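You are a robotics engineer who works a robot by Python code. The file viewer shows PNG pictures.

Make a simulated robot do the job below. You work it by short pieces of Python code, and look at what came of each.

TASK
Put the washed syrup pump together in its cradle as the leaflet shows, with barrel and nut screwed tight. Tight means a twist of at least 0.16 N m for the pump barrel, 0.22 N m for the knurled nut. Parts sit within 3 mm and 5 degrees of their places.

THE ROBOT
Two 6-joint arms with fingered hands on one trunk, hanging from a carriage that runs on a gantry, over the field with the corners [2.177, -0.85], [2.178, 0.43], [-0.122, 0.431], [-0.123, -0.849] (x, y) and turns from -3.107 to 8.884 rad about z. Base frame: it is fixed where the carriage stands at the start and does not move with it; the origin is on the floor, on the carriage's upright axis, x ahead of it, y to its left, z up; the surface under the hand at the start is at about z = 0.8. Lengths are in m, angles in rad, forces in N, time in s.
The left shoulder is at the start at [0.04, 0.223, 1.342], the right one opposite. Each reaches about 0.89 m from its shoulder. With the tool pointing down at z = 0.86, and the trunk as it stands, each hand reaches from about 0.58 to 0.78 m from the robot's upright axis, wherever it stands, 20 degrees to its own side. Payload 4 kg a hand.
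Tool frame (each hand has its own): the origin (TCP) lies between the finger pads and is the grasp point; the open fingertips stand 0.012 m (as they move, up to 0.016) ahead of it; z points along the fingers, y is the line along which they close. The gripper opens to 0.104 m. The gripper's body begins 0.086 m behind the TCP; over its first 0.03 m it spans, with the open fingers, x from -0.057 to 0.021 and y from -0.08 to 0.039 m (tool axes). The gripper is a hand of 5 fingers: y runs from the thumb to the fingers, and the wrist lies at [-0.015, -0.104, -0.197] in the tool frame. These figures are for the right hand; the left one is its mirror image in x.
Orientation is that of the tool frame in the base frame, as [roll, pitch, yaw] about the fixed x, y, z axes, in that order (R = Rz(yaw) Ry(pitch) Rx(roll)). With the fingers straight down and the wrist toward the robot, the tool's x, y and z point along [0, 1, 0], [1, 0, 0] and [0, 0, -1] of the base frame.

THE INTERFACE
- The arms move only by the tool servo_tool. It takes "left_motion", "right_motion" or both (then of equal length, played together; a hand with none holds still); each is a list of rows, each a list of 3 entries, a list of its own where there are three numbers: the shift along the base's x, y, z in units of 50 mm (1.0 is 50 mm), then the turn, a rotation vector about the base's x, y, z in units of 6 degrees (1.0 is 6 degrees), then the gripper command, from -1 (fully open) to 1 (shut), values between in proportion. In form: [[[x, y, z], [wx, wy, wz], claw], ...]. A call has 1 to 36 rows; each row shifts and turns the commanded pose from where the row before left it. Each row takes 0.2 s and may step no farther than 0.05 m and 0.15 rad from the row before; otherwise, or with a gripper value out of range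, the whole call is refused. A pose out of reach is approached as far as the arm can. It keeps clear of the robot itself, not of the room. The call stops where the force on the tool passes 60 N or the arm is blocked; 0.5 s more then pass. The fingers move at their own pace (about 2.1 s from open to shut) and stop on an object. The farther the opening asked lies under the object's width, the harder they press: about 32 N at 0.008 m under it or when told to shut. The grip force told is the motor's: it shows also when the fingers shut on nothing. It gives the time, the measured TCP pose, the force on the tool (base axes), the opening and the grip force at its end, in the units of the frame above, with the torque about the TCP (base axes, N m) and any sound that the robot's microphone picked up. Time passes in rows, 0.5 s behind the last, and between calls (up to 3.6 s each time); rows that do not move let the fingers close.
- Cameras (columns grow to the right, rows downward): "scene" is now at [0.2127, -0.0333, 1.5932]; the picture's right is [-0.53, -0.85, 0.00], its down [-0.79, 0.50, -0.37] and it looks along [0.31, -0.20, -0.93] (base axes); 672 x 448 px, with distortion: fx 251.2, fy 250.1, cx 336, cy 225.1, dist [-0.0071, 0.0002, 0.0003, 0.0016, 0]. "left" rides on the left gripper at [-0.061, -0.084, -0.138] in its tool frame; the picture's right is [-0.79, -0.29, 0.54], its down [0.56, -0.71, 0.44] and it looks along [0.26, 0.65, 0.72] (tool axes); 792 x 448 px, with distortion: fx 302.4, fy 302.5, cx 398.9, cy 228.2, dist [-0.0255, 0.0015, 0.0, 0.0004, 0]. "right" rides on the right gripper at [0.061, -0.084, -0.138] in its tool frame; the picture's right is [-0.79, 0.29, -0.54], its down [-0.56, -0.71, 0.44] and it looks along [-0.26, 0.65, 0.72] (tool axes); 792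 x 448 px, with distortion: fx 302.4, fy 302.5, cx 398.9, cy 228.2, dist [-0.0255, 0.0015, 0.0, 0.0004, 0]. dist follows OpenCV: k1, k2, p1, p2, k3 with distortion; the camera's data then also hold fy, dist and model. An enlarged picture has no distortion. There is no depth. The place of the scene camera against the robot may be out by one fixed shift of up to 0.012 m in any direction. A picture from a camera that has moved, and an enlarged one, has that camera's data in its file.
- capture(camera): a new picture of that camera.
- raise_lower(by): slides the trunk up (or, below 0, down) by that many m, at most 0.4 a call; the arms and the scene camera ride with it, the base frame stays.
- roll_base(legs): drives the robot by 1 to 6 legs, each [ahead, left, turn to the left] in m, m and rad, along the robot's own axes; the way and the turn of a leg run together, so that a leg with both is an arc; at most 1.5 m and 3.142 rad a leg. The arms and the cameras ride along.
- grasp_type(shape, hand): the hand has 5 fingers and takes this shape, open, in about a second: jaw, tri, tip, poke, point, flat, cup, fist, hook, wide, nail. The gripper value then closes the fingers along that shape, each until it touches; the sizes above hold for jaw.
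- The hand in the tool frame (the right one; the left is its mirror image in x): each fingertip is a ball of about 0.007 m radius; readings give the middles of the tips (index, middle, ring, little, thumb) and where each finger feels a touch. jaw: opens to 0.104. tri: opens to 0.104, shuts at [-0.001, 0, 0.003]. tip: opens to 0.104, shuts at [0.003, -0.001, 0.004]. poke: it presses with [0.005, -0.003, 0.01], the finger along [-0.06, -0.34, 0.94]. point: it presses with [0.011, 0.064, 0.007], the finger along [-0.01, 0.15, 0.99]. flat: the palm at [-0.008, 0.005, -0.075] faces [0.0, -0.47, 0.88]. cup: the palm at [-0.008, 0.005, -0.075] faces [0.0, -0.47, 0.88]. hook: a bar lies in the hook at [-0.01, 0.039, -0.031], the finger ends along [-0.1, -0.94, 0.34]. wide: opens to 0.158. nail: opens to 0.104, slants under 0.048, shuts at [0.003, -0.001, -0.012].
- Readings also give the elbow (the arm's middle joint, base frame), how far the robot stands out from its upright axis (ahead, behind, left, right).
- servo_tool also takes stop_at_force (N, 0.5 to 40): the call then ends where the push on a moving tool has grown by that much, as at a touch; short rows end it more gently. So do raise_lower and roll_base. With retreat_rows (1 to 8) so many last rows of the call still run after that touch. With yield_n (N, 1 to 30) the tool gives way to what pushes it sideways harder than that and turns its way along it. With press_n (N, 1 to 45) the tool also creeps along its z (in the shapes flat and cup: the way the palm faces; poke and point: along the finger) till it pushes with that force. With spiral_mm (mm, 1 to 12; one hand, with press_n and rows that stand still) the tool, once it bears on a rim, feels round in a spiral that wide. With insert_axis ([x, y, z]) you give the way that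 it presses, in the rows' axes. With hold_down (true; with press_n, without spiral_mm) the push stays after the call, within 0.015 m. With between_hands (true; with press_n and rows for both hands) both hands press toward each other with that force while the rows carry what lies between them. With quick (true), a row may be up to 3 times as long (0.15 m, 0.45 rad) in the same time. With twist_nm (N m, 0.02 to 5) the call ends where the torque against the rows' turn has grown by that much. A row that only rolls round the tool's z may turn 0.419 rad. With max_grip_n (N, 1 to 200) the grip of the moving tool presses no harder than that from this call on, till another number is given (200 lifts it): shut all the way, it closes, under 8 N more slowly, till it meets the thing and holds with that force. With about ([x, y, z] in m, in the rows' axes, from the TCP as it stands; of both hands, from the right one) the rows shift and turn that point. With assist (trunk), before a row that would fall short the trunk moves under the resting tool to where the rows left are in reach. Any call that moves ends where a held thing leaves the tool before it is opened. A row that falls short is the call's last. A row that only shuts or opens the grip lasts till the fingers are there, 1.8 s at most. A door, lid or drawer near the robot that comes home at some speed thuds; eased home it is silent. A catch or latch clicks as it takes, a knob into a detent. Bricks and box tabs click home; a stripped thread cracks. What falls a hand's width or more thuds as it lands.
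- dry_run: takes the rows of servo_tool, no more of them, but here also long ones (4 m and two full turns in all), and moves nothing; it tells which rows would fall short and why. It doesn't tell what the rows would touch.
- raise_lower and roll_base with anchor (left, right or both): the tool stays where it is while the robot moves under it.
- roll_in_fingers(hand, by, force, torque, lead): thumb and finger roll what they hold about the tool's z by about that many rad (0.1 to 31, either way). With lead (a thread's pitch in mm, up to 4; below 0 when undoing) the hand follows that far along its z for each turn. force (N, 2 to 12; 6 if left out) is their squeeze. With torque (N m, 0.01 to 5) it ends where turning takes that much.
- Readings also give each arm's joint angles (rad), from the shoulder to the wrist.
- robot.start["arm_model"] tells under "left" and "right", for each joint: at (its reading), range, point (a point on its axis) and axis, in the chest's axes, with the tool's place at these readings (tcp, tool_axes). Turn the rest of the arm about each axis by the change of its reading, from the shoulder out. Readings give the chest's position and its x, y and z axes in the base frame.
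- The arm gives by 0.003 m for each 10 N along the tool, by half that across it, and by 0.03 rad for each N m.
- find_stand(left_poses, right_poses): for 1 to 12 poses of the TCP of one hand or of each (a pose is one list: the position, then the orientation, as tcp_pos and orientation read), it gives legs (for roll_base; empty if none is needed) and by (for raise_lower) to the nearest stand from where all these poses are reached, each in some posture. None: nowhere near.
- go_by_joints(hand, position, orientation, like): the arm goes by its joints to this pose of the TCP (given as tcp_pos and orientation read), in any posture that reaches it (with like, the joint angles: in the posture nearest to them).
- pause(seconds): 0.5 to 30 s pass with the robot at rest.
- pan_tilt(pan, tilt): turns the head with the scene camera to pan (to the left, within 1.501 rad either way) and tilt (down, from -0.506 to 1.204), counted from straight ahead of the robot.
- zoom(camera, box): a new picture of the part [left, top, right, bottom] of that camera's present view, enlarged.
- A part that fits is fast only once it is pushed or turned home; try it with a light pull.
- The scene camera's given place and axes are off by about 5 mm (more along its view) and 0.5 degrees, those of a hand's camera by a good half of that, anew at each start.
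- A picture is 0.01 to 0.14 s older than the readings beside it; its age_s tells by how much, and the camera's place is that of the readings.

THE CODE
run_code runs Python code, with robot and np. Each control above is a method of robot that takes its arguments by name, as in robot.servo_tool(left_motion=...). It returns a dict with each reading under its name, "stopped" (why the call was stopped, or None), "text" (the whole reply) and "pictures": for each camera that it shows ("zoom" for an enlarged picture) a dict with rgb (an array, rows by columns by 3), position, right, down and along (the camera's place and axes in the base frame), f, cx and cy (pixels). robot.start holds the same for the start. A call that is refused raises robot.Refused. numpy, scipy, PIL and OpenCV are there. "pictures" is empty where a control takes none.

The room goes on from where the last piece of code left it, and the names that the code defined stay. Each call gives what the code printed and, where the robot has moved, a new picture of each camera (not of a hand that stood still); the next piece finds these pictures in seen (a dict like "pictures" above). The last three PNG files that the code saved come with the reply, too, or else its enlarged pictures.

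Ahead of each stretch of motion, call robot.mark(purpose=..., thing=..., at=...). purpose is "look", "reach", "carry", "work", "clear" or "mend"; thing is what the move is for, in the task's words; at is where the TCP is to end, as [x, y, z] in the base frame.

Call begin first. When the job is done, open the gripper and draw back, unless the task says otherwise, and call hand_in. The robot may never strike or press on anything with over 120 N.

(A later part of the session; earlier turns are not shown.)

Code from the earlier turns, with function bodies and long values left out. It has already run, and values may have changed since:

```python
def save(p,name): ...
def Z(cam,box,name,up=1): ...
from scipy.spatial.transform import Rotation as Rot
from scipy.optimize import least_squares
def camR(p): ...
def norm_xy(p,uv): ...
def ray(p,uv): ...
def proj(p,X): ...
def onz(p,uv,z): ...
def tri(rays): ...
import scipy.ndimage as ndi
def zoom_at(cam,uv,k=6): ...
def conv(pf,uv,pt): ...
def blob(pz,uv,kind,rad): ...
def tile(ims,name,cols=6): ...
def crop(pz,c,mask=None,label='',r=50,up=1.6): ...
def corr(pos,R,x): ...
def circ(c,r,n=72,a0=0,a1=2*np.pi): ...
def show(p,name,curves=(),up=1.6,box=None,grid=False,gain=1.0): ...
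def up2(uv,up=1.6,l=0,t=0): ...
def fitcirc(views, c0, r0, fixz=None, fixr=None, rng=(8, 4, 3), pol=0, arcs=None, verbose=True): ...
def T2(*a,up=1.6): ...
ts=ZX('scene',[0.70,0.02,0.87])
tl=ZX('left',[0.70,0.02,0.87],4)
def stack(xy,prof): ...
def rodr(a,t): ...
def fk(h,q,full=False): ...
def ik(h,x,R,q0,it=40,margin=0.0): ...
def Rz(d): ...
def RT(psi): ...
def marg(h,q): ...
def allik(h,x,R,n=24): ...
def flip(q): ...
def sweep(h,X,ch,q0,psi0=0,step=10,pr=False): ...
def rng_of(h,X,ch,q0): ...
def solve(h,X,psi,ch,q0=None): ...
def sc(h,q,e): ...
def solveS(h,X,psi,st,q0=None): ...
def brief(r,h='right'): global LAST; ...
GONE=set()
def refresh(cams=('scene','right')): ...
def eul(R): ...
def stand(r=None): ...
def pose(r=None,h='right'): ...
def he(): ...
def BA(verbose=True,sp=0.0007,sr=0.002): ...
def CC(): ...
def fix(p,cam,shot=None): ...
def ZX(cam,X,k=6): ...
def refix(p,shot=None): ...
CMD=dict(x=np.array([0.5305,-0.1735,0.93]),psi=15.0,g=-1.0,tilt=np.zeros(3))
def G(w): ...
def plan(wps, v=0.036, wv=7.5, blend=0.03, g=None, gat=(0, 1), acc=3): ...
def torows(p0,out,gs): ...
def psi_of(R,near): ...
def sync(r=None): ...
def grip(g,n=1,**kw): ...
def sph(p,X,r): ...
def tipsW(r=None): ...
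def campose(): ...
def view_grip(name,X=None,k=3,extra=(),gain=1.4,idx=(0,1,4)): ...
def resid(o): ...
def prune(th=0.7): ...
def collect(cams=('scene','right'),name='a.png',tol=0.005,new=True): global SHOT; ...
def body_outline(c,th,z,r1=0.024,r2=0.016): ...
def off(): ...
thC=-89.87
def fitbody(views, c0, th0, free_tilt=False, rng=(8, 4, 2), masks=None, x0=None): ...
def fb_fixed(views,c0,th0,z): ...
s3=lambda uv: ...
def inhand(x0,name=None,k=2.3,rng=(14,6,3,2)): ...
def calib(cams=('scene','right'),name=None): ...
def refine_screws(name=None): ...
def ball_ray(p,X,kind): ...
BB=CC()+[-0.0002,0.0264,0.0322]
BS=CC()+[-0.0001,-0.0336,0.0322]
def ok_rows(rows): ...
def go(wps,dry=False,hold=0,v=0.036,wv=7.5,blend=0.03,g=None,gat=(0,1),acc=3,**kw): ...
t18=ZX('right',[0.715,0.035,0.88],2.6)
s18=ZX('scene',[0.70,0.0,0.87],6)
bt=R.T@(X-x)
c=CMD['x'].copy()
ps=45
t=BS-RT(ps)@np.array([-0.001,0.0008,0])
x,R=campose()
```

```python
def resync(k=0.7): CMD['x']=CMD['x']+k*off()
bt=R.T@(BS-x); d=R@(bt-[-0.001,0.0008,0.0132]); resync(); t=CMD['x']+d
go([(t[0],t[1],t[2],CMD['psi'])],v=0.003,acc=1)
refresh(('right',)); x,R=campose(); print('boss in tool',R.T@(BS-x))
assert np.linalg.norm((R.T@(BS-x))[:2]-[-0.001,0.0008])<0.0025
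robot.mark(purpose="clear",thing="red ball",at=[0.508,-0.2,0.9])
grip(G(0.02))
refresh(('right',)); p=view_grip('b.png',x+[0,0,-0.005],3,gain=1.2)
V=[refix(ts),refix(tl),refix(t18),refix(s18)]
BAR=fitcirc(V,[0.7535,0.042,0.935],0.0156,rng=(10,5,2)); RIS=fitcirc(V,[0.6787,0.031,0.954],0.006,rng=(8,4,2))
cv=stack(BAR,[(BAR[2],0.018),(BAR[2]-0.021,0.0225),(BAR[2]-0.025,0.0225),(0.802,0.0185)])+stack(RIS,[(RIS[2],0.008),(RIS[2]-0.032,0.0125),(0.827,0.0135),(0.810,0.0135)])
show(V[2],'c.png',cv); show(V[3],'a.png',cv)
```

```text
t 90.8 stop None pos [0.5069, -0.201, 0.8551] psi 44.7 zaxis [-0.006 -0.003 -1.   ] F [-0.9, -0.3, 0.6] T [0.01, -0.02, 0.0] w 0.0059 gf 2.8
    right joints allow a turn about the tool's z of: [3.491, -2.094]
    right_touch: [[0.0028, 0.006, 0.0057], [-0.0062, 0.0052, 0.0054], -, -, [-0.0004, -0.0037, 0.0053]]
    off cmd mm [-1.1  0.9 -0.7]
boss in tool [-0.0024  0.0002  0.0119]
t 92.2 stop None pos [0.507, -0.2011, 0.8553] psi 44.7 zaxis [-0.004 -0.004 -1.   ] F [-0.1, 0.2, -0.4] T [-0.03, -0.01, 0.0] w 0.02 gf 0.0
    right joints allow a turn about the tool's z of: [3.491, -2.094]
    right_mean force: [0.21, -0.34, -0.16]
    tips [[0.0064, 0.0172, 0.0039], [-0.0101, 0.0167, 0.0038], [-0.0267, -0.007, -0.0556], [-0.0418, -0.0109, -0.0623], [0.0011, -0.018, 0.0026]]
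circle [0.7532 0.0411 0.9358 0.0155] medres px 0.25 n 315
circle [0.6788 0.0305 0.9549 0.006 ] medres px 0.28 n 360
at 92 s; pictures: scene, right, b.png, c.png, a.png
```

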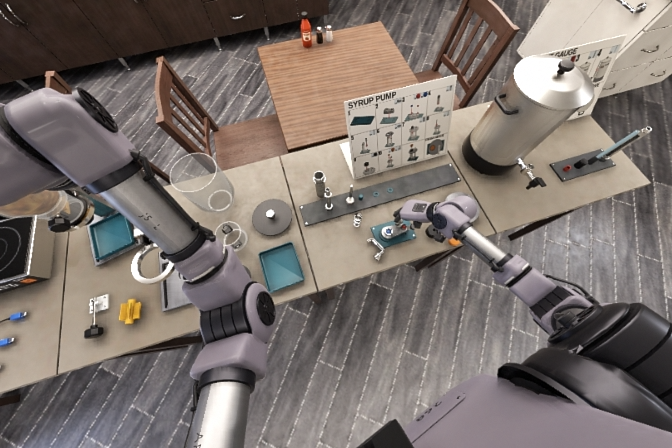

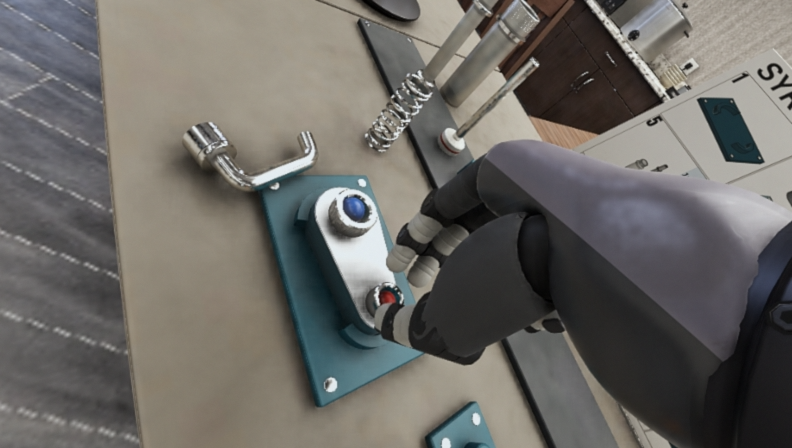

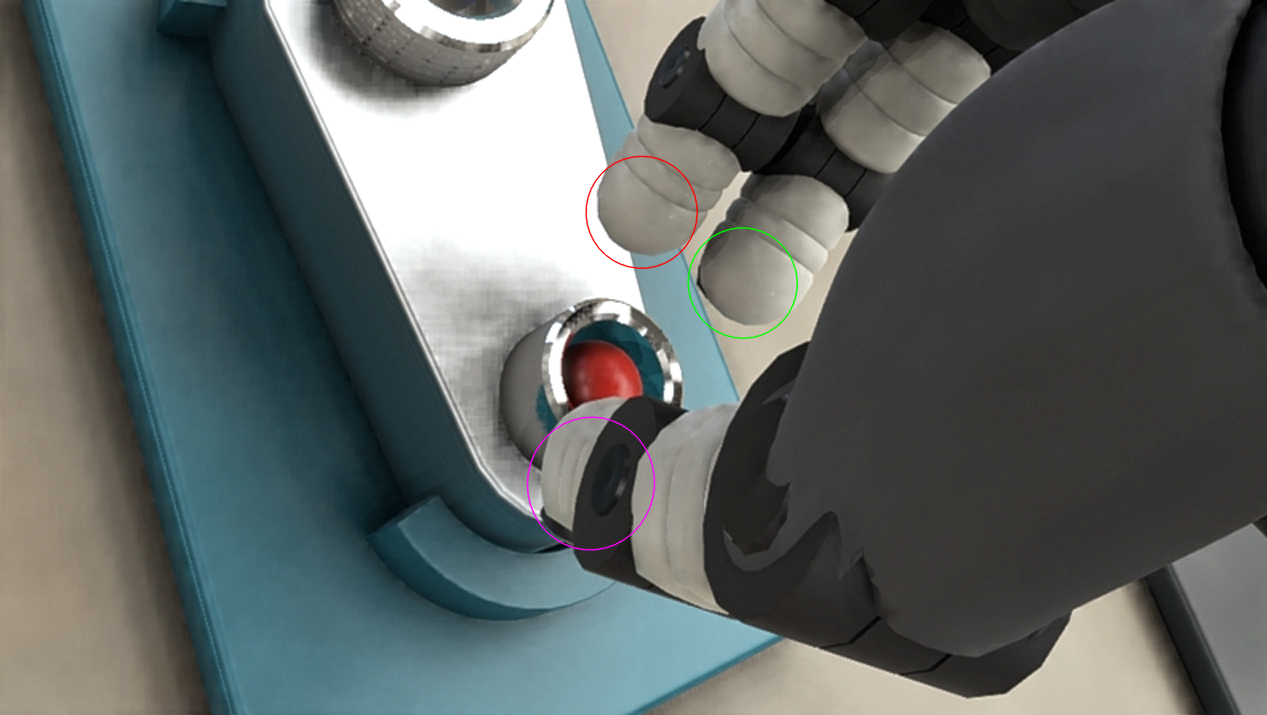

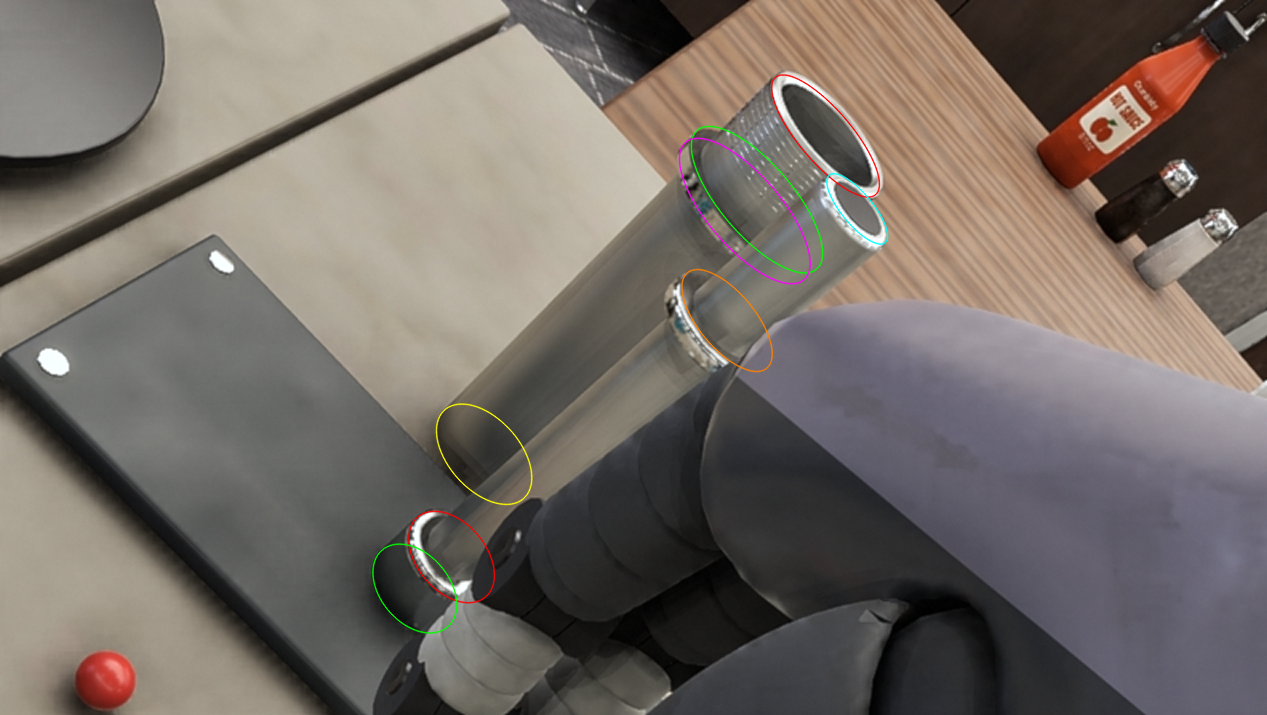

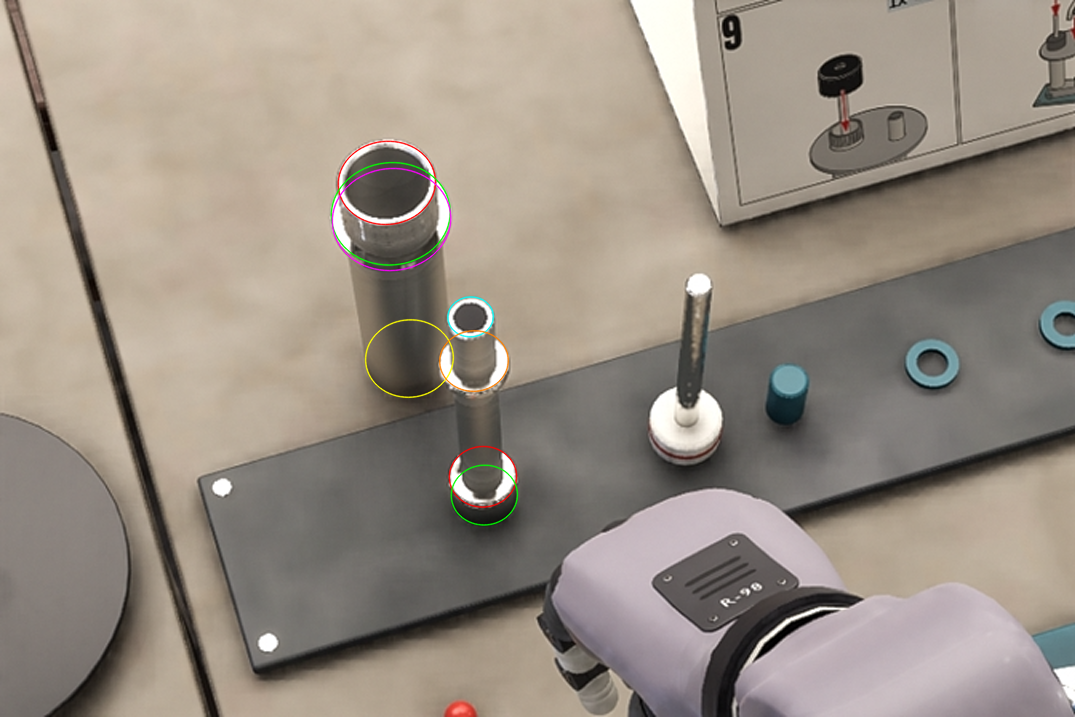

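```python
ps=45; t=BAR[:3]+RT(ps)@np.array([0.0015,0,0])
robot.mark(purpose="reach",thing="pump barrel",at=[float(t[0]),float(t[1]),0.929])
go([(CMD['x'][0]+0.005,CMD['x'][1]+0.005,0.92,45),(0.62,-0.08,1.0,45),(t[0],t[1],1.0,ps),(t[0],t[1],0.953,ps)],v=0.036,blend=[0.04,0.06,0.03],g=G(0.054),gat=(0.1,1))
calib(); x,R=campose(); print(x,off())
p=ZX('right',BAR[:3]-[0,0,0.02],2.4); b_=fitcirc([p],BAR[:3],0.0155,fixz=BAR[2],rng=(12,5,2)); print('barrel in tool',R.T@(b_[:3]-x))
cv=stack(b_,[(BAR[2],0.0185),(BAR[2]-0.022,0.0225),(0.802,0.0185)])
view_grip('b.png',BAR[:3]-[0,0,0.04],1.7,cv,gain=1.1)
```

```text
t 95.9 stop None pos [0.752, 0.0446, 0.9522] psi 44.8 zaxis [-0.004 -0.004 -1.   ] F [-0.6, -0.1, -0.3] T [0.0, -0.03, -0.01] w 0.0521 gf 0.1
    right joints allow a turn about the tool's z of: [1.745, -0.524]
    off cmd mm [-0.1  2.4 -0.8]
cost 69.9 n 268 rms 0.08 mm
right [-0.0024  0.0003  0.0008  0.0015 -0.0005 -0.0003] sd [0.0004 0.0004 0.0004 0.0014 0.0014 0.0013]
cradle [ 0.5086 -0.1695  0.8105] [0.0003 0.0003 0.0005] red [0.5898 0.0676 0.8084] blue [ 0.5889 -0.2529  0.8098]
shots {18: [0.1, 0.3, 0.2, -0.3, -0.1, 0.2], 19: [-0.5, 0.0, -0.0, -0.1, -0.7, 0.2], 20: [0.4, 0.1, 0.4, 1.2, -1.4, -3.4]}
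cam in tool [ 0.0608 -0.0844 -0.1389] [-0.6116  0.832   2.4591]
[0.7517 0.0441 0.9533] [-0.0004  0.002   0.0003]
circle [0.7536 0.0415 0.9358 0.0165] medres px 0.1 n 89
barrel in tool [-0.0031 -0.0005  0.0175]
at 96 s; pictures: scene, right, b.png
```

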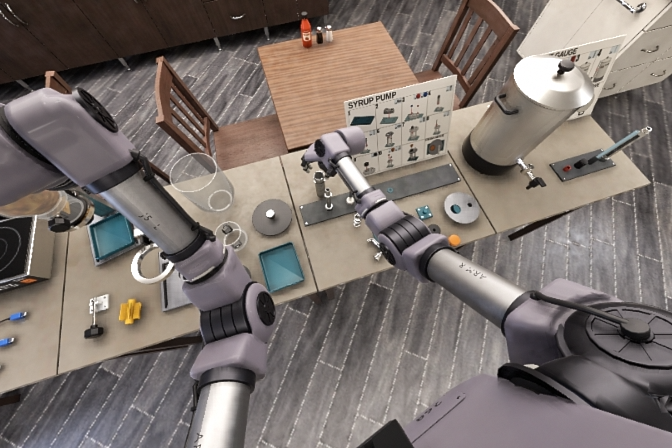

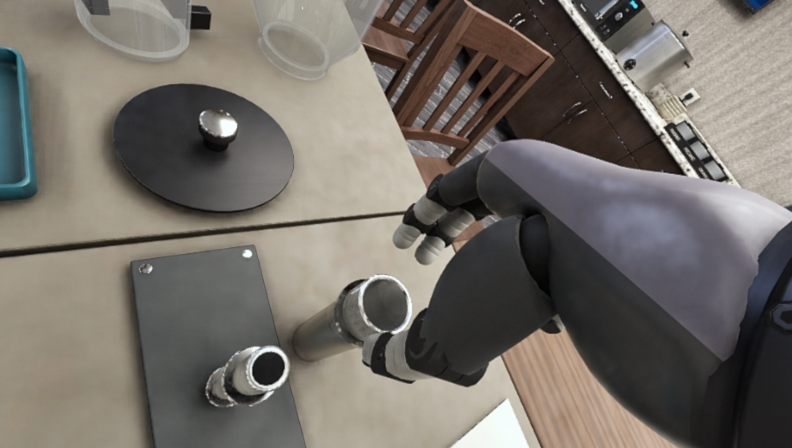

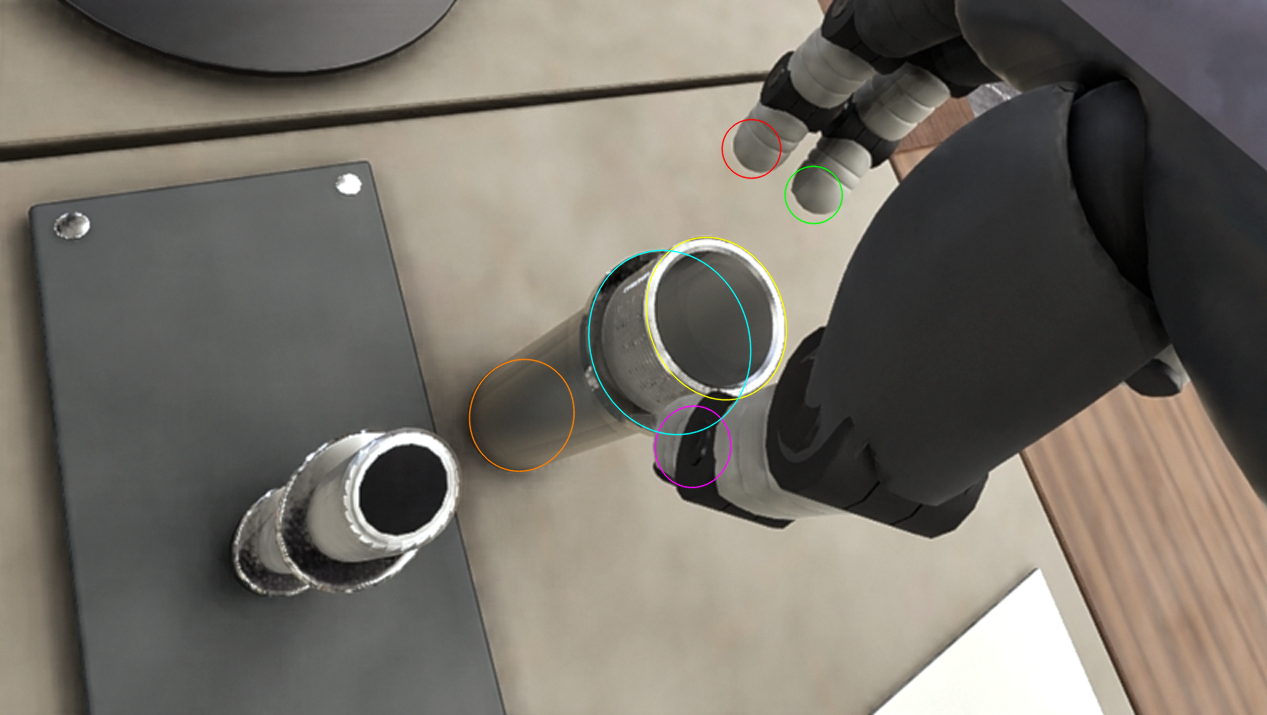

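```python
def fitrev(views,top0,circles,sides,tilt0=(0,0),rng=(10,5,3,2),zsig=0.001,tsig=0.1,masks=None,verbose=True,xysig=1.0):
    # solid of revolution; circles: (depth below top, radius, 'all'|'near'|'far'); sides: (d0,d1,radius)
    x=np.array([*top0,*tilt0],float); x00=x.copy()
    def Rm(y): return Rot.from_rotvec([y[3],y[4],0]).as_matrix()
    def W(y,P): return P@Rm(y).T+y[:3]
    Gs=[ndi.gaussian_filter(np.asarray(p['rgb']).astype(float),(1,1,0)) for p in views]
    def model(p,y):
        c=(np.array(p['position'])-y[:3])@Rm(y); a0=np.arctan2(c[1],c[0]); D=np.hypot(c[0],c[1]); M=[];T=[]
        for d,r,kind in circles:
            h=np.arccos(min(r/D,1))
            A={'all':np.linspace(0,2*np.pi,60,endpoint=False),'near':a0+np.linspace(-h,h,50),'far':a0+np.pi+np.linspace(-(np.pi-h),np.pi-h,50)}[kind]
            M.append(np.stack([r*np.cos(A),r*np.sin(A),0*A-d],1)); T.append(np.stack([-np.sin(A),np.cos(A),0*A],1))
        for d0,d1,r in sides:
            h=np.arccos(min(r/D,1))
            for a in(a0-h,a0+h):
                z=np.linspace(-d0,-d1,25); M.append(np.stack([0*z+r*np.cos(a),0*z+r*np.sin(a),z],1)); T.append(np.tile([0,0,1.],(25,1)))
        return np.vstack(M),np.vstack(T)
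    for w in rng:
        data=[]
        for i,(p,g) in enumerate(zip(views,Gs)):
            M,Tn=model(p,x); u=proj(p,W(x,M)); t=proj(p,W(x,M+1e-4*Tn))-u; t/=np.linalg.norm(t,axis=1)[:,None]; n=np.stack([t[:,1],-t[:,0]],1)
            s=np.arange(-w,w+.01,.25); Q=u[:,None]+s[None,:,None]*n[:,None]
            V=np.stack([ndi.map_coordinates(g[...,k],[Q[...,1],Q[...,0]],order=1,mode='nearest') for k in range(3)],-1)
            Mg=np.linalg.norm(np.gradient(V,axis=1),axis=2); j=Mg.argmax(1); ok=(j>0)&(j<len(s)-1)&(Mg.max(1)>0.4)
            ok&=(u[:,0]>2)&(u[:,1]>2)&(u[:,0]<g.shape[1]-2)&(u[:,1]<g.shape[0]-2)
            if masks and masks[i] is not None: ok&=masks[i](u,M)
            data.append((p,M[ok],Q[np.arange(len(M)),j][ok],n[ok]))
        def f(y):
            r=np.concatenate([((proj(p,W(y,m))-q)*n).sum(1) for p,m,q,n in data if len(m)])
            r=np.sign(r)*np.sqrt(np.log1p(r*r))
            return np.concatenate([r,[3*(y[2]-x00[2])/zsig],3*(y[3:]-x00[3:])/tsig,3*(y[:2]-x00[:2])/xysig])
        so=least_squares(f,x,x_scale=[1e-3]*3+[0.01]*2); x=so.x
    if verbose: print('rev top',x[:3],'tilt deg',np.degrees(x[3:]).round(2),'med',np.median(abs(so.fun)).round(2),len(so.fun))
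    def at(d): return W(x,np.array([[0,0,-d]]))[0]
    return x,at,[W(x,circ([0,0,-d],r)) for d,r,k in circles]
BARC=[(0,0.0165,'all'),(0.134,0.0185,'near')]; BARS=[(0.06,0.134,0.0185)]
xr,at,cv=fitrev([p],b_[:3],BARC,BARS); print(at(0.134))
r21=ZX('right',RIS[:3]-[0,0,0.02],3); s21=ZX('scene',[0.68,0.0,0.87],6)
d=R@(R.T@(b_[:3]-x)-[-0.0015,-0.0003,-0.007]); resync(); t=CMD['x']+d
go([(t[0],t[1],t[2]+0.012,CMD['psi']),(t[0],t[1],t[2],CMD['psi'])],v=0.008,acc=1,blend=0.005)
grip(G(0.029),max_grip_n=6)
calib(); x,R=campose(); print(x,off())
p=ZX('right',BAR[:3]-[0,0,0.04],2.2); xr,at,cv=fitrev([p],b_[:3],BARC,BARS); print('top in tool',R.T@(xr[:3]-x),'bottom',at(0.134))
show(p,'b.png',cv,gain=1.1)
```

```text
rev top [0.7535 0.0415 0.9358] tilt deg [-0.01  0.38] med 0.22 164
[0.7526 0.0415 0.8018]
t 96.9 stop None pos [0.7541, 0.0429, 0.9267] psi 44.8 zaxis [-0.004 -0.004 -1.   ] F [0.3, 0.3, 0.3] T [0.0, 0.03, 0.01] w 0.0521 gf 0.1
    right joints allow a turn about the tool's z of: [1.571, -0.349]
    off cmd mm [ 1.3  0.7 -2. ]
t 98.4 stop None pos [0.7517, 0.0427, 0.9257] psi 44.8 zaxis [-0.001 -0.001 -1.   ] F [-0.1, -0.3, 0.1] T [-0.02, -0.01, -0.02] w 0.0327 gf 6.3
    right joints allow a turn about the tool's z of: [1.571, -0.349]
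    right_mean force: [-0.1, -0.29, -0.04]
    right_touch: [[0.0057, 0.0175, 0.0039], [-0.0073, 0.017, 0.0027], -, -, [0.0003, -0.0179, 0.0026]]
    tips [[0.0078, 0.023, 0.0041], [-0.0107, 0.0221, 0.0043], [-0.0256, -0.0069, -0.0609], [-0.0413, -0.0098, -0.0666], [-0.0006, -0.0241, 0.0027]]
cost 70.4 n 274 rms 0.08 mm
right [-0.0024  0.0003  0.0008  0.0015 -0.0006 -0.0003] sd [0.0004 0.0004 0.0004 0.0014 0.0014 0.0013]
cradle [ 0.5086 -0.1695  0.8105] [0.0003 0.0003 0.0005] red [0.5898 0.0676 0.8084] blue [ 0.5889 -0.2529  0.8098]
shots {19: [-0.5, 0.0, -0.0, -0.1, -0.7, 0.2], 20: [0.4, 0.1, 0.4, 1.2, -1.4, -3.4]}
cam in tool [ 0.0589 -0.0835 -0.139 ] [-0.6112  0.8283  2.4577]
[0.7533 0.0413 0.9266] [ 0.0005 -0.0009 -0.0021]
rev top [0.7536 0.0421 0.936 ] tilt deg [-0.65  0.05] med 0.48 136
top in tool [ 0.0003  0.0008 -0.0094] bottom [0.7535 0.0405 0.8021]
at 98 s; pictures: scene, right, b.png
```

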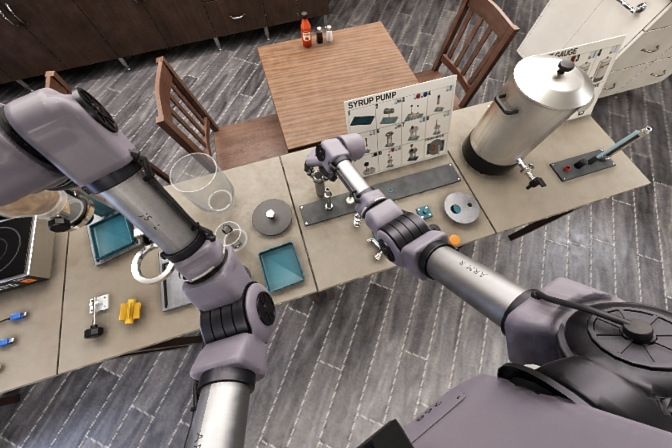

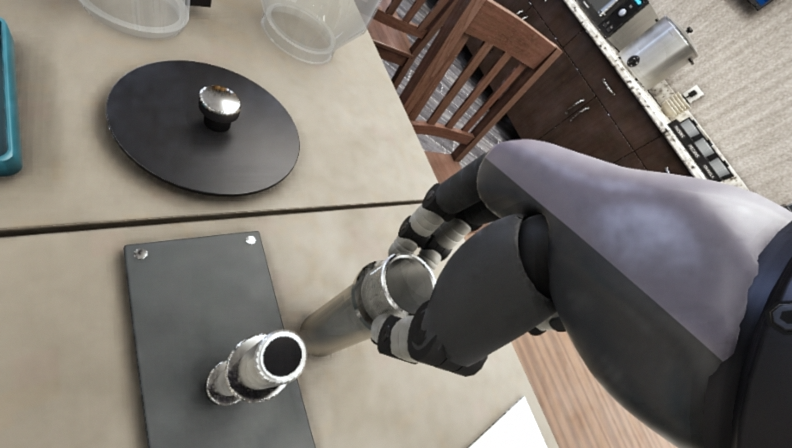

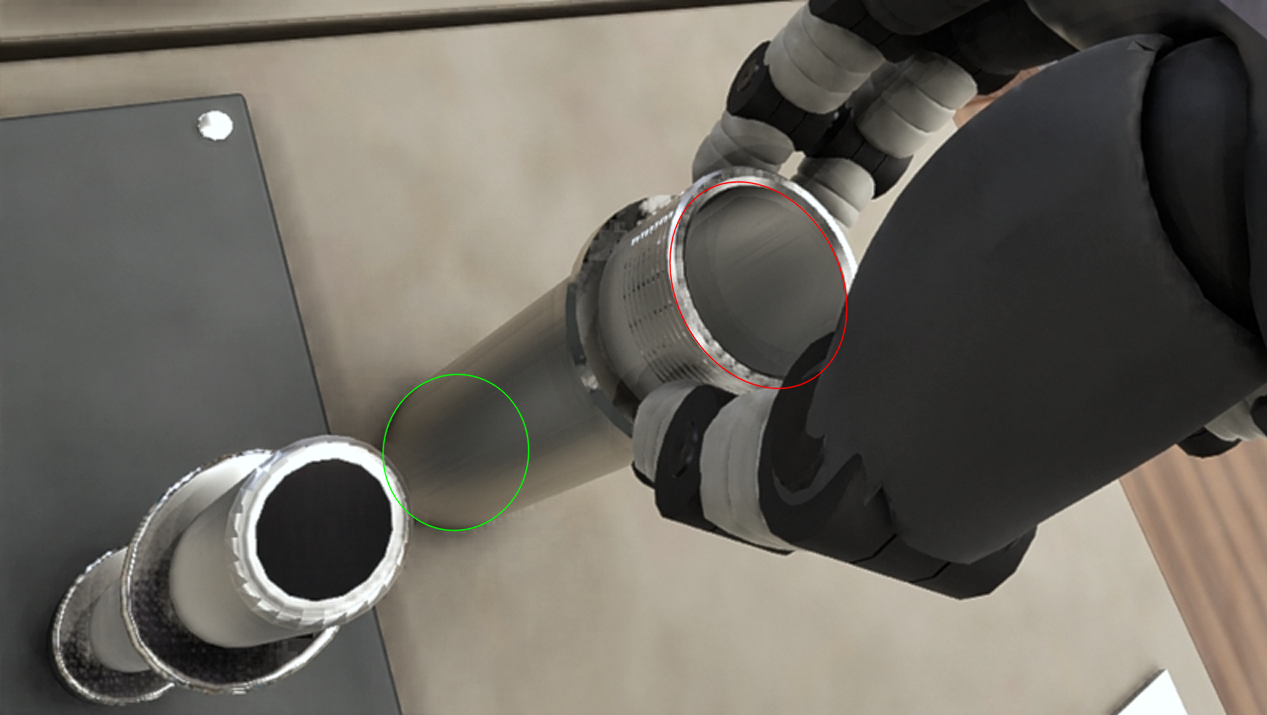

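```python
BARC=[(0,0.0155,'all'),(0.001,0.0185,'far'),(0.134,0.0185,'near')]
xr,at,cv=fitrev([p],b_[:3],BARC,BARS,rng=(8,4,2)); print('top in tool',R.T@(xr[:3]-x),'bottom',at(0.134))
r=brief(robot.servo_tool(right_motion=[[[0,0,0],[0,0,0],G(w)] for w in(0.024,0.018)],max_grip_n=200)); CMD['g']=G(0.018); print(r['right_fingertips'])
refresh(('right',)); x,R=campose()
p=ZX('right',BAR[:3]-[0,0,0.04],2.2); xr,at,cv=fitrev([p],xr[:3],BARC,BARS,rng=(8,4,2)); print('top in tool',R.T@(xr[:3]-x),'bottom',at(0.134))
show(p,'b.png',cv,gain=1.1)
```

```text
rev top [0.7551 0.0425 0.9359] tilt deg [-0.86  0.68] med 0.35 175
top in tool [-0.0005  0.0021 -0.0093] bottom [0.7535 0.0405 0.8019]
t 99.3 stop None pos [0.7517, 0.0426, 0.9257] psi 44.8 zaxis [-0.003  0.    -1.   ] F [-0.8, -0.1, 0.0] T [-0.01, 0.06, 0.01] w 0.0255 gf 32.1
    right joints allow a turn about the tool's z of: [1.571, -0.349]
    right_mean force: [-0.15, 0.09, 0.2]
    right_touch: [[0.0067, 0.0182, 0.0039], [-0.0092, 0.0176, 0.0037], -, -, [0.0005, -0.0168, 0.0018]]
[[0.0069, 0.022, 0.0053], [-0.0102, 0.0213, 0.0027], [-0.0267, -0.005, -0.0661], [-0.0428, -0.0067, -0.0697], [-0.0016, -0.0211, 0.0023]]
rev top [0.7552 0.043  0.9361] tilt deg [-0.97  0.9 ] med 0.32 173
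top in tool [-0.0002  0.0027 -0.0094] bottom [0.7531 0.0407 0.8022]
at 99 s; pictures: scene, right, b.png
```

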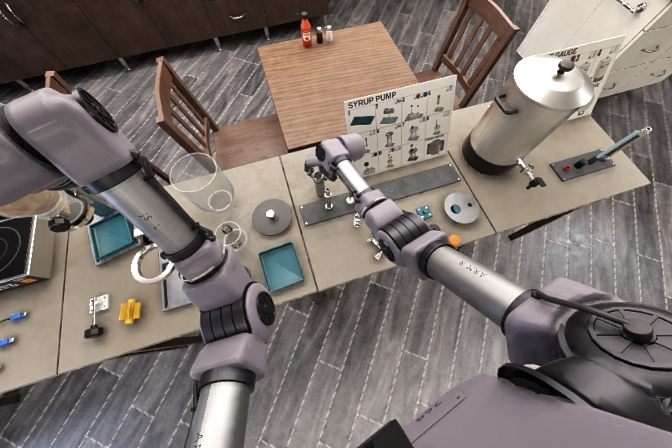

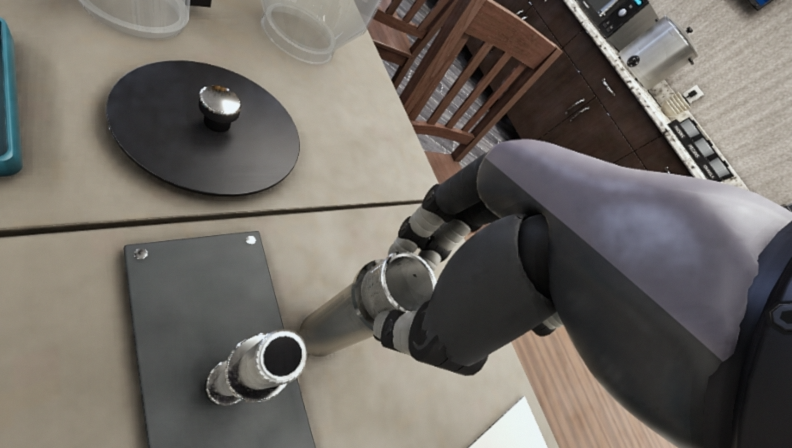

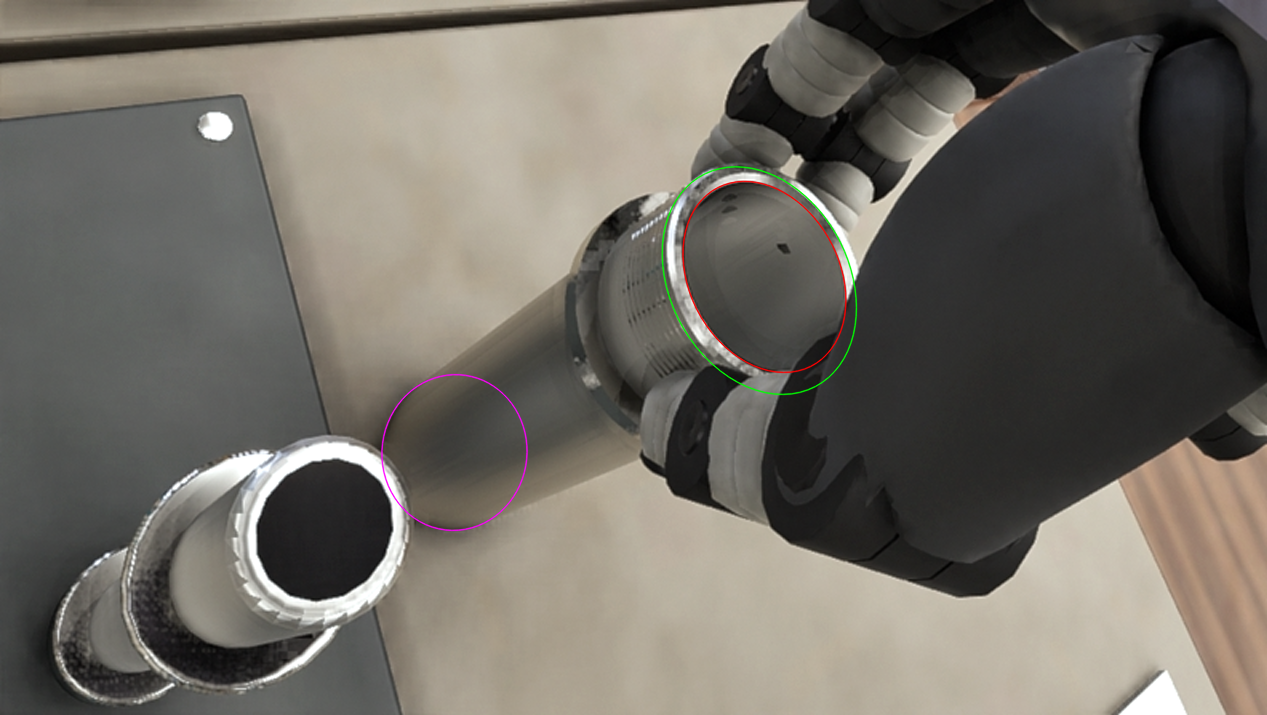

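```python
def dry(wps):
    P=[np.array([*CMD['x'],CMD['psi']])]+[np.array(w,float) for w in wps]
    rows=torows(P[0],np.array(P[1:]),[CMD['g']]*len(wps)); return ok_rows(rows)
c=CMD['x']
for p1 in(90,100,110,120,130):
    print(p1,dry([(c[0],c[1],1.10,45),(BB[0],BB[1],1.06,70),(BB[0],BB[1],0.98,p1),(BB[0],BB[1],0.955,p1)]))
for p2 in(-40,-60,-80,-100,-120):
    print(p2,dry([(c[0],c[1],1.10,45),(BB[0],BB[1],1.06,70),(BB[0],BB[1],0.968,90),(BB[0],BB[1],0.968,0),(BB[0],BB[1],0.968,p2),(BB[0],BB[1],0.955,p2)]))
st=stand()
for ps in range(-100,131,20): print(ps,solveS('right',[BB[0],BB[1],0.965],ps,st)[0].round(2))
```

```text
90 (True, 'every row is in reach')
100 (True, 'every row is in reach')
110 (True, 'every row is in reach')
120 (True, 'every row is in reach')
130 (True, 'every row is in reach')
-40 (True, 'every row is in reach')
-60 (True, 'every row is in reach')
-80 (True, 'every row is in reach')
-100 (True, 'every row is in reach')
-120 (False, 'right hand would fall short: row 5, 6 (row 5: joint 5 at its end (1 is at the shoulder); short by 0.001 m and 0.262 rad; no clear posture reaches the last pose from here; it does with the tool turned by [0.07, -0.244, 0.0] rad about the base axes; with assist the robot looks for a place from which the rows are in reach)')
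-100 [ 0.11 -0.06  0.    1.63 -0.69 -1.96  1.82]
-80 [ 0.01 -0.07  0.    1.74 -0.73 -1.76  1.52]
-60 [-0.09 -0.06  0.    1.86 -0.68 -1.56  1.23]
-40 [-0.19 -0.    0.    1.96 -0.53 -1.39  0.95]
-20 [-0.26  0.11  0.    2.04 -0.29 -1.27  0.68]
0 [-0.32  0.27  0.    2.1   0.   -1.16  0.43]
20 [-0.36  0.46  0.    2.11  0.33 -1.06  0.16]
40 [-0.35  0.63  0.    2.08  0.69 -1.   -0.17]
60 [-0.28  0.73  0.    2.02  1.03 -1.06 -0.57]
80 [-0.16  0.73  0.    1.92  1.24 -1.27 -0.96]
100 [-0.02  0.67  0.    1.8   1.3  -1.56 -1.29]
120 [ 0.11  0.56  0.    1.7   1.24 -1.86 -1.59]
at 99 s; pictures: scene
```

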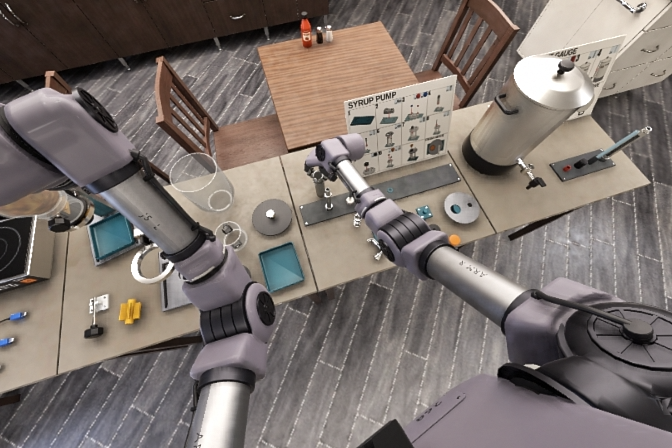

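```python
ps=112; resync(); c=CMD['x'].copy(); t=BB-RT(ps)@np.array([-0.0005,0.001,0])
robot.mark(purpose="carry",thing="pump barrel",at=[float(t[0]),float(t[1]),0.966])
go([(c[0],c[1],1.115,45),(0.60,-0.075,1.105,62),(t[0],t[1],1.05,ps-12),(t[0],t[1],0.978,ps)],v=0.032,wv=6,blend=[0.03,0.05,0.04],hold=2)
calib(name='a.png'); x,R=campose(); print(x,off())
p=ZX('right',x-[0,0,0.06],2.0); q=ZX('scene',x-[0,0,0.07],6)
xr,at,cv=fitrev([p],x+R@np.array([-0.0003,0.002,-0.0094]),BARC,BARS,rng=(14,8,4,2)); print('top in tool',R.T@(xr[:3]-x),'bottom-boss',at(0.134)-BB)
show(p,'b.png',cv+[circ(BB,0.015)],gain=1.1); show(q,'c.png',cv+[circ(BB,0.015)])
```

```text
t 104.4 stop None pos [0.5095, -0.1452, 0.9782] psi 111.9 zaxis [-0.002 -0.006 -1.   ] F [0.2, 0.3, -1.4] T [-0.01, -0.02, 0.03] w 0.0255 gf 30.6
    right joints allow a turn about the tool's z of: [3.665, -0.175]
    right_mean force: [0.17, -0.44, -3.51]
    right_touch: [[0.0067, 0.0177, 0.0047], [-0.0096, 0.017, 0.0035], -, -, [0.0014, -0.0169, 0.0022]]
    off cmd mm [ 1.1 -1.   0.2]
cost 71.7 n 284 rms 0.08 mm
right [-0.0024  0.0004  0.0008  0.0013 -0.0003 -0.0001] sd [0.0004 0.0004 0.0004 0.0014 0.0014 0.0013]
cradle [ 0.5085 -0.1696  0.8105] [0.0003 0.0003 0.0005] red [0.5898 0.0675 0.8084] blue [ 0.5888 -0.2531  0.8099]
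shots {20: [0.4, 0.0, 0.4, 1.2, -1.5, -3.3], 23: [0.4, 0.4, 0.1, -0.6, 0.7, -0.9]}
cam in tool [ 0.0615 -0.0843 -0.1366] [-0.611   0.8301  2.4586]
[ 0.5099 -0.1458  0.9768] [ 0.0016 -0.0016 -0.0012]
rev top [ 0.5085 -0.1449  0.9864] tilt deg [-0.39 -1.16] med 0.33 146
top in tool [ 0.001   0.0013 -0.0096] bottom-boss [ 0.0028 -0.0028  0.0097]
at 104 s; pictures: scene, right, a.png, b.png, c.png
```

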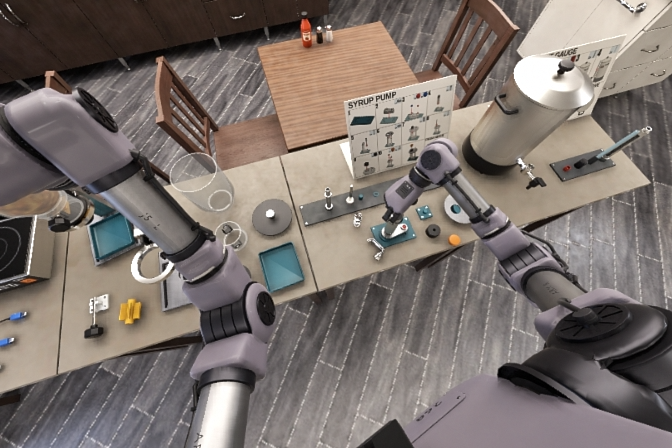

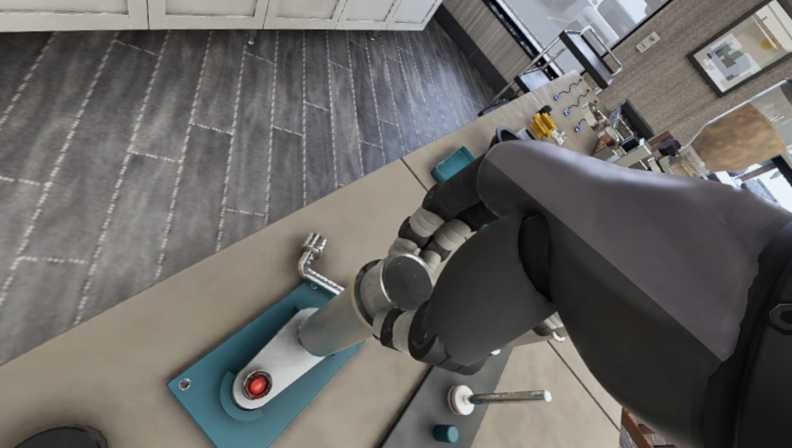

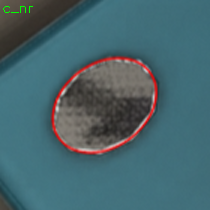

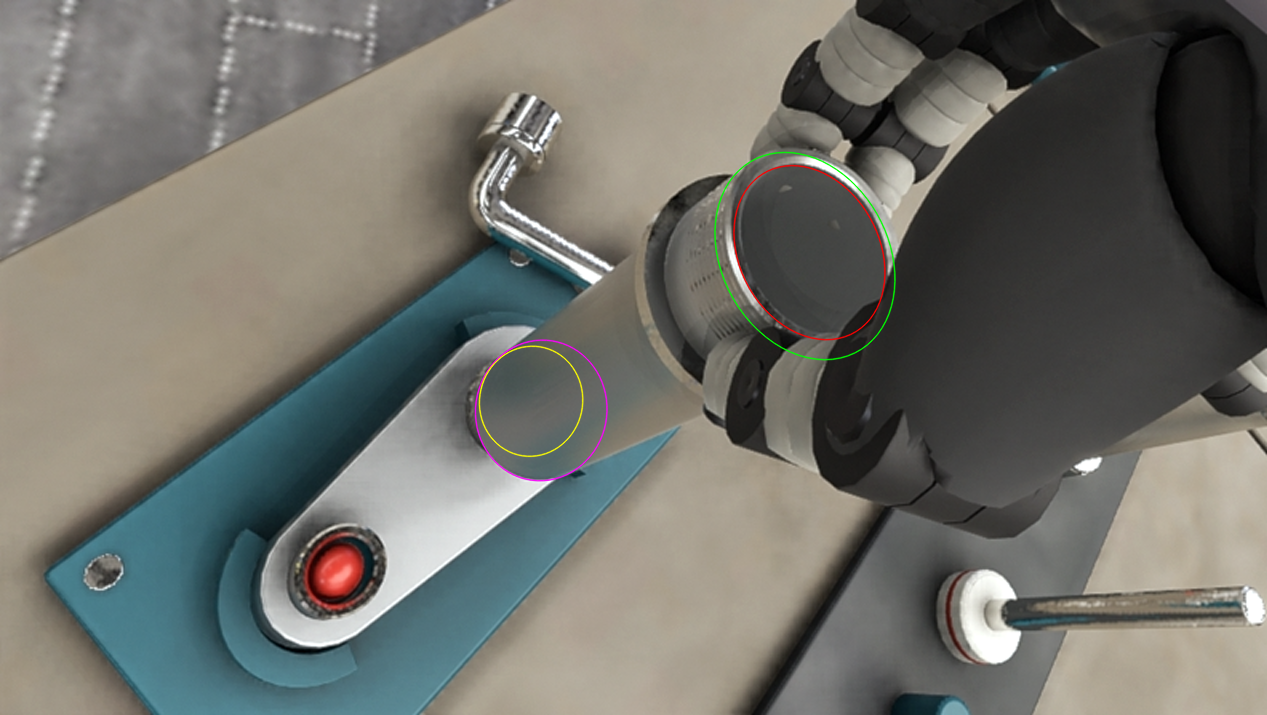

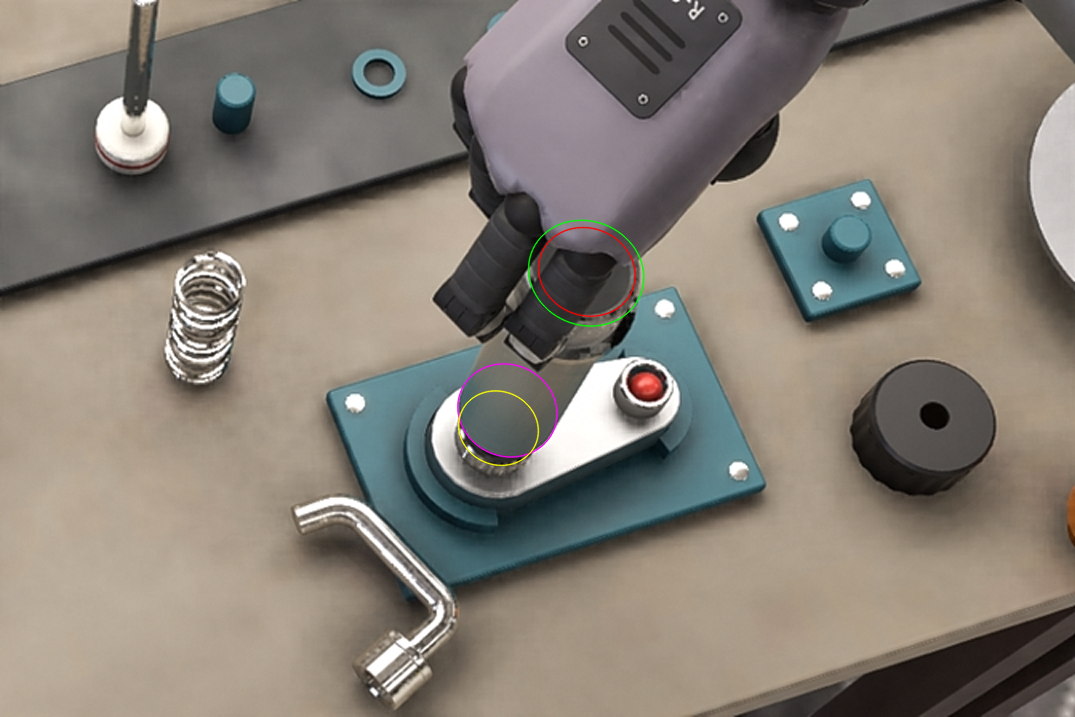

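```python
mk=lambda u,M: (M[:,0]>0.02)
xb,cvb=fitbody([p],BB-[0,0,0.0007],thC,False,rng=(5,3,2),masks=[mk]); print('body seen in hand cam',xb[:3]-BB)
sb=fitcirc([p],BS,0.0103,fixz=BS[2]-0.0007,rng=(5,3,2)); print(sb[:3]-BS)
sb=fitcirc([q],BS,0.0103,fixz=BS[2]-0.0007,rng=(5,3,2)); print(sb[:3]-BS)
xr2,at2,cv=fitrev([p,q],xr[:3],BARC,BARS,tilt0=xr[3:],rng=(5,3,2),masks=[None,lambda u,M:M[:,2]<-0.07],zsig=0.003); print('bottom-boss',at2(0.134)-BB,'top-boss',xr2[:3]-BB)
u=proj(q,BB).astype(int); show(q,'c.png',cv[2:]+[circ(BB,0.015)],up=5,box=(u[0]-70,u[1]-70,u[0]+130,u[1]+60))
u=proj(p,BB).astype(int); show(p,'b.png',cv[2:]+[circ(BB,0.015),circ(BB-[0,0,0.012],0.015),cvb[0]],up=4,box=(u[0]-180,u[1]-70,u[0]+100,u[1]+160),gain=1.2)
```

```text
body [ 0.5078 -0.1435  0.8428] dir -90.11 tilt deg [-0.  0.] med 0.21 86
body seen in hand cam [-0.0007 -0.0004  0.0001]
circle [ 0.508  -0.2029  0.842   0.0096] medres px 0.26 n 81
[-0.0005  0.0002 -0.0007]
circle [ 0.5083 -0.204   0.842   0.0077] medres px 0.02 n 91
[-0.0002 -0.0009 -0.0007]
rev top [ 0.5088 -0.145   0.9862] tilt deg [-0.38 -1.05] med 0.46 236
bottom-boss [ 0.0028 -0.0028  0.0095] top-boss [ 0.0003 -0.0019  0.1434]
at 104 s; pictures: c.png, b.png
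```

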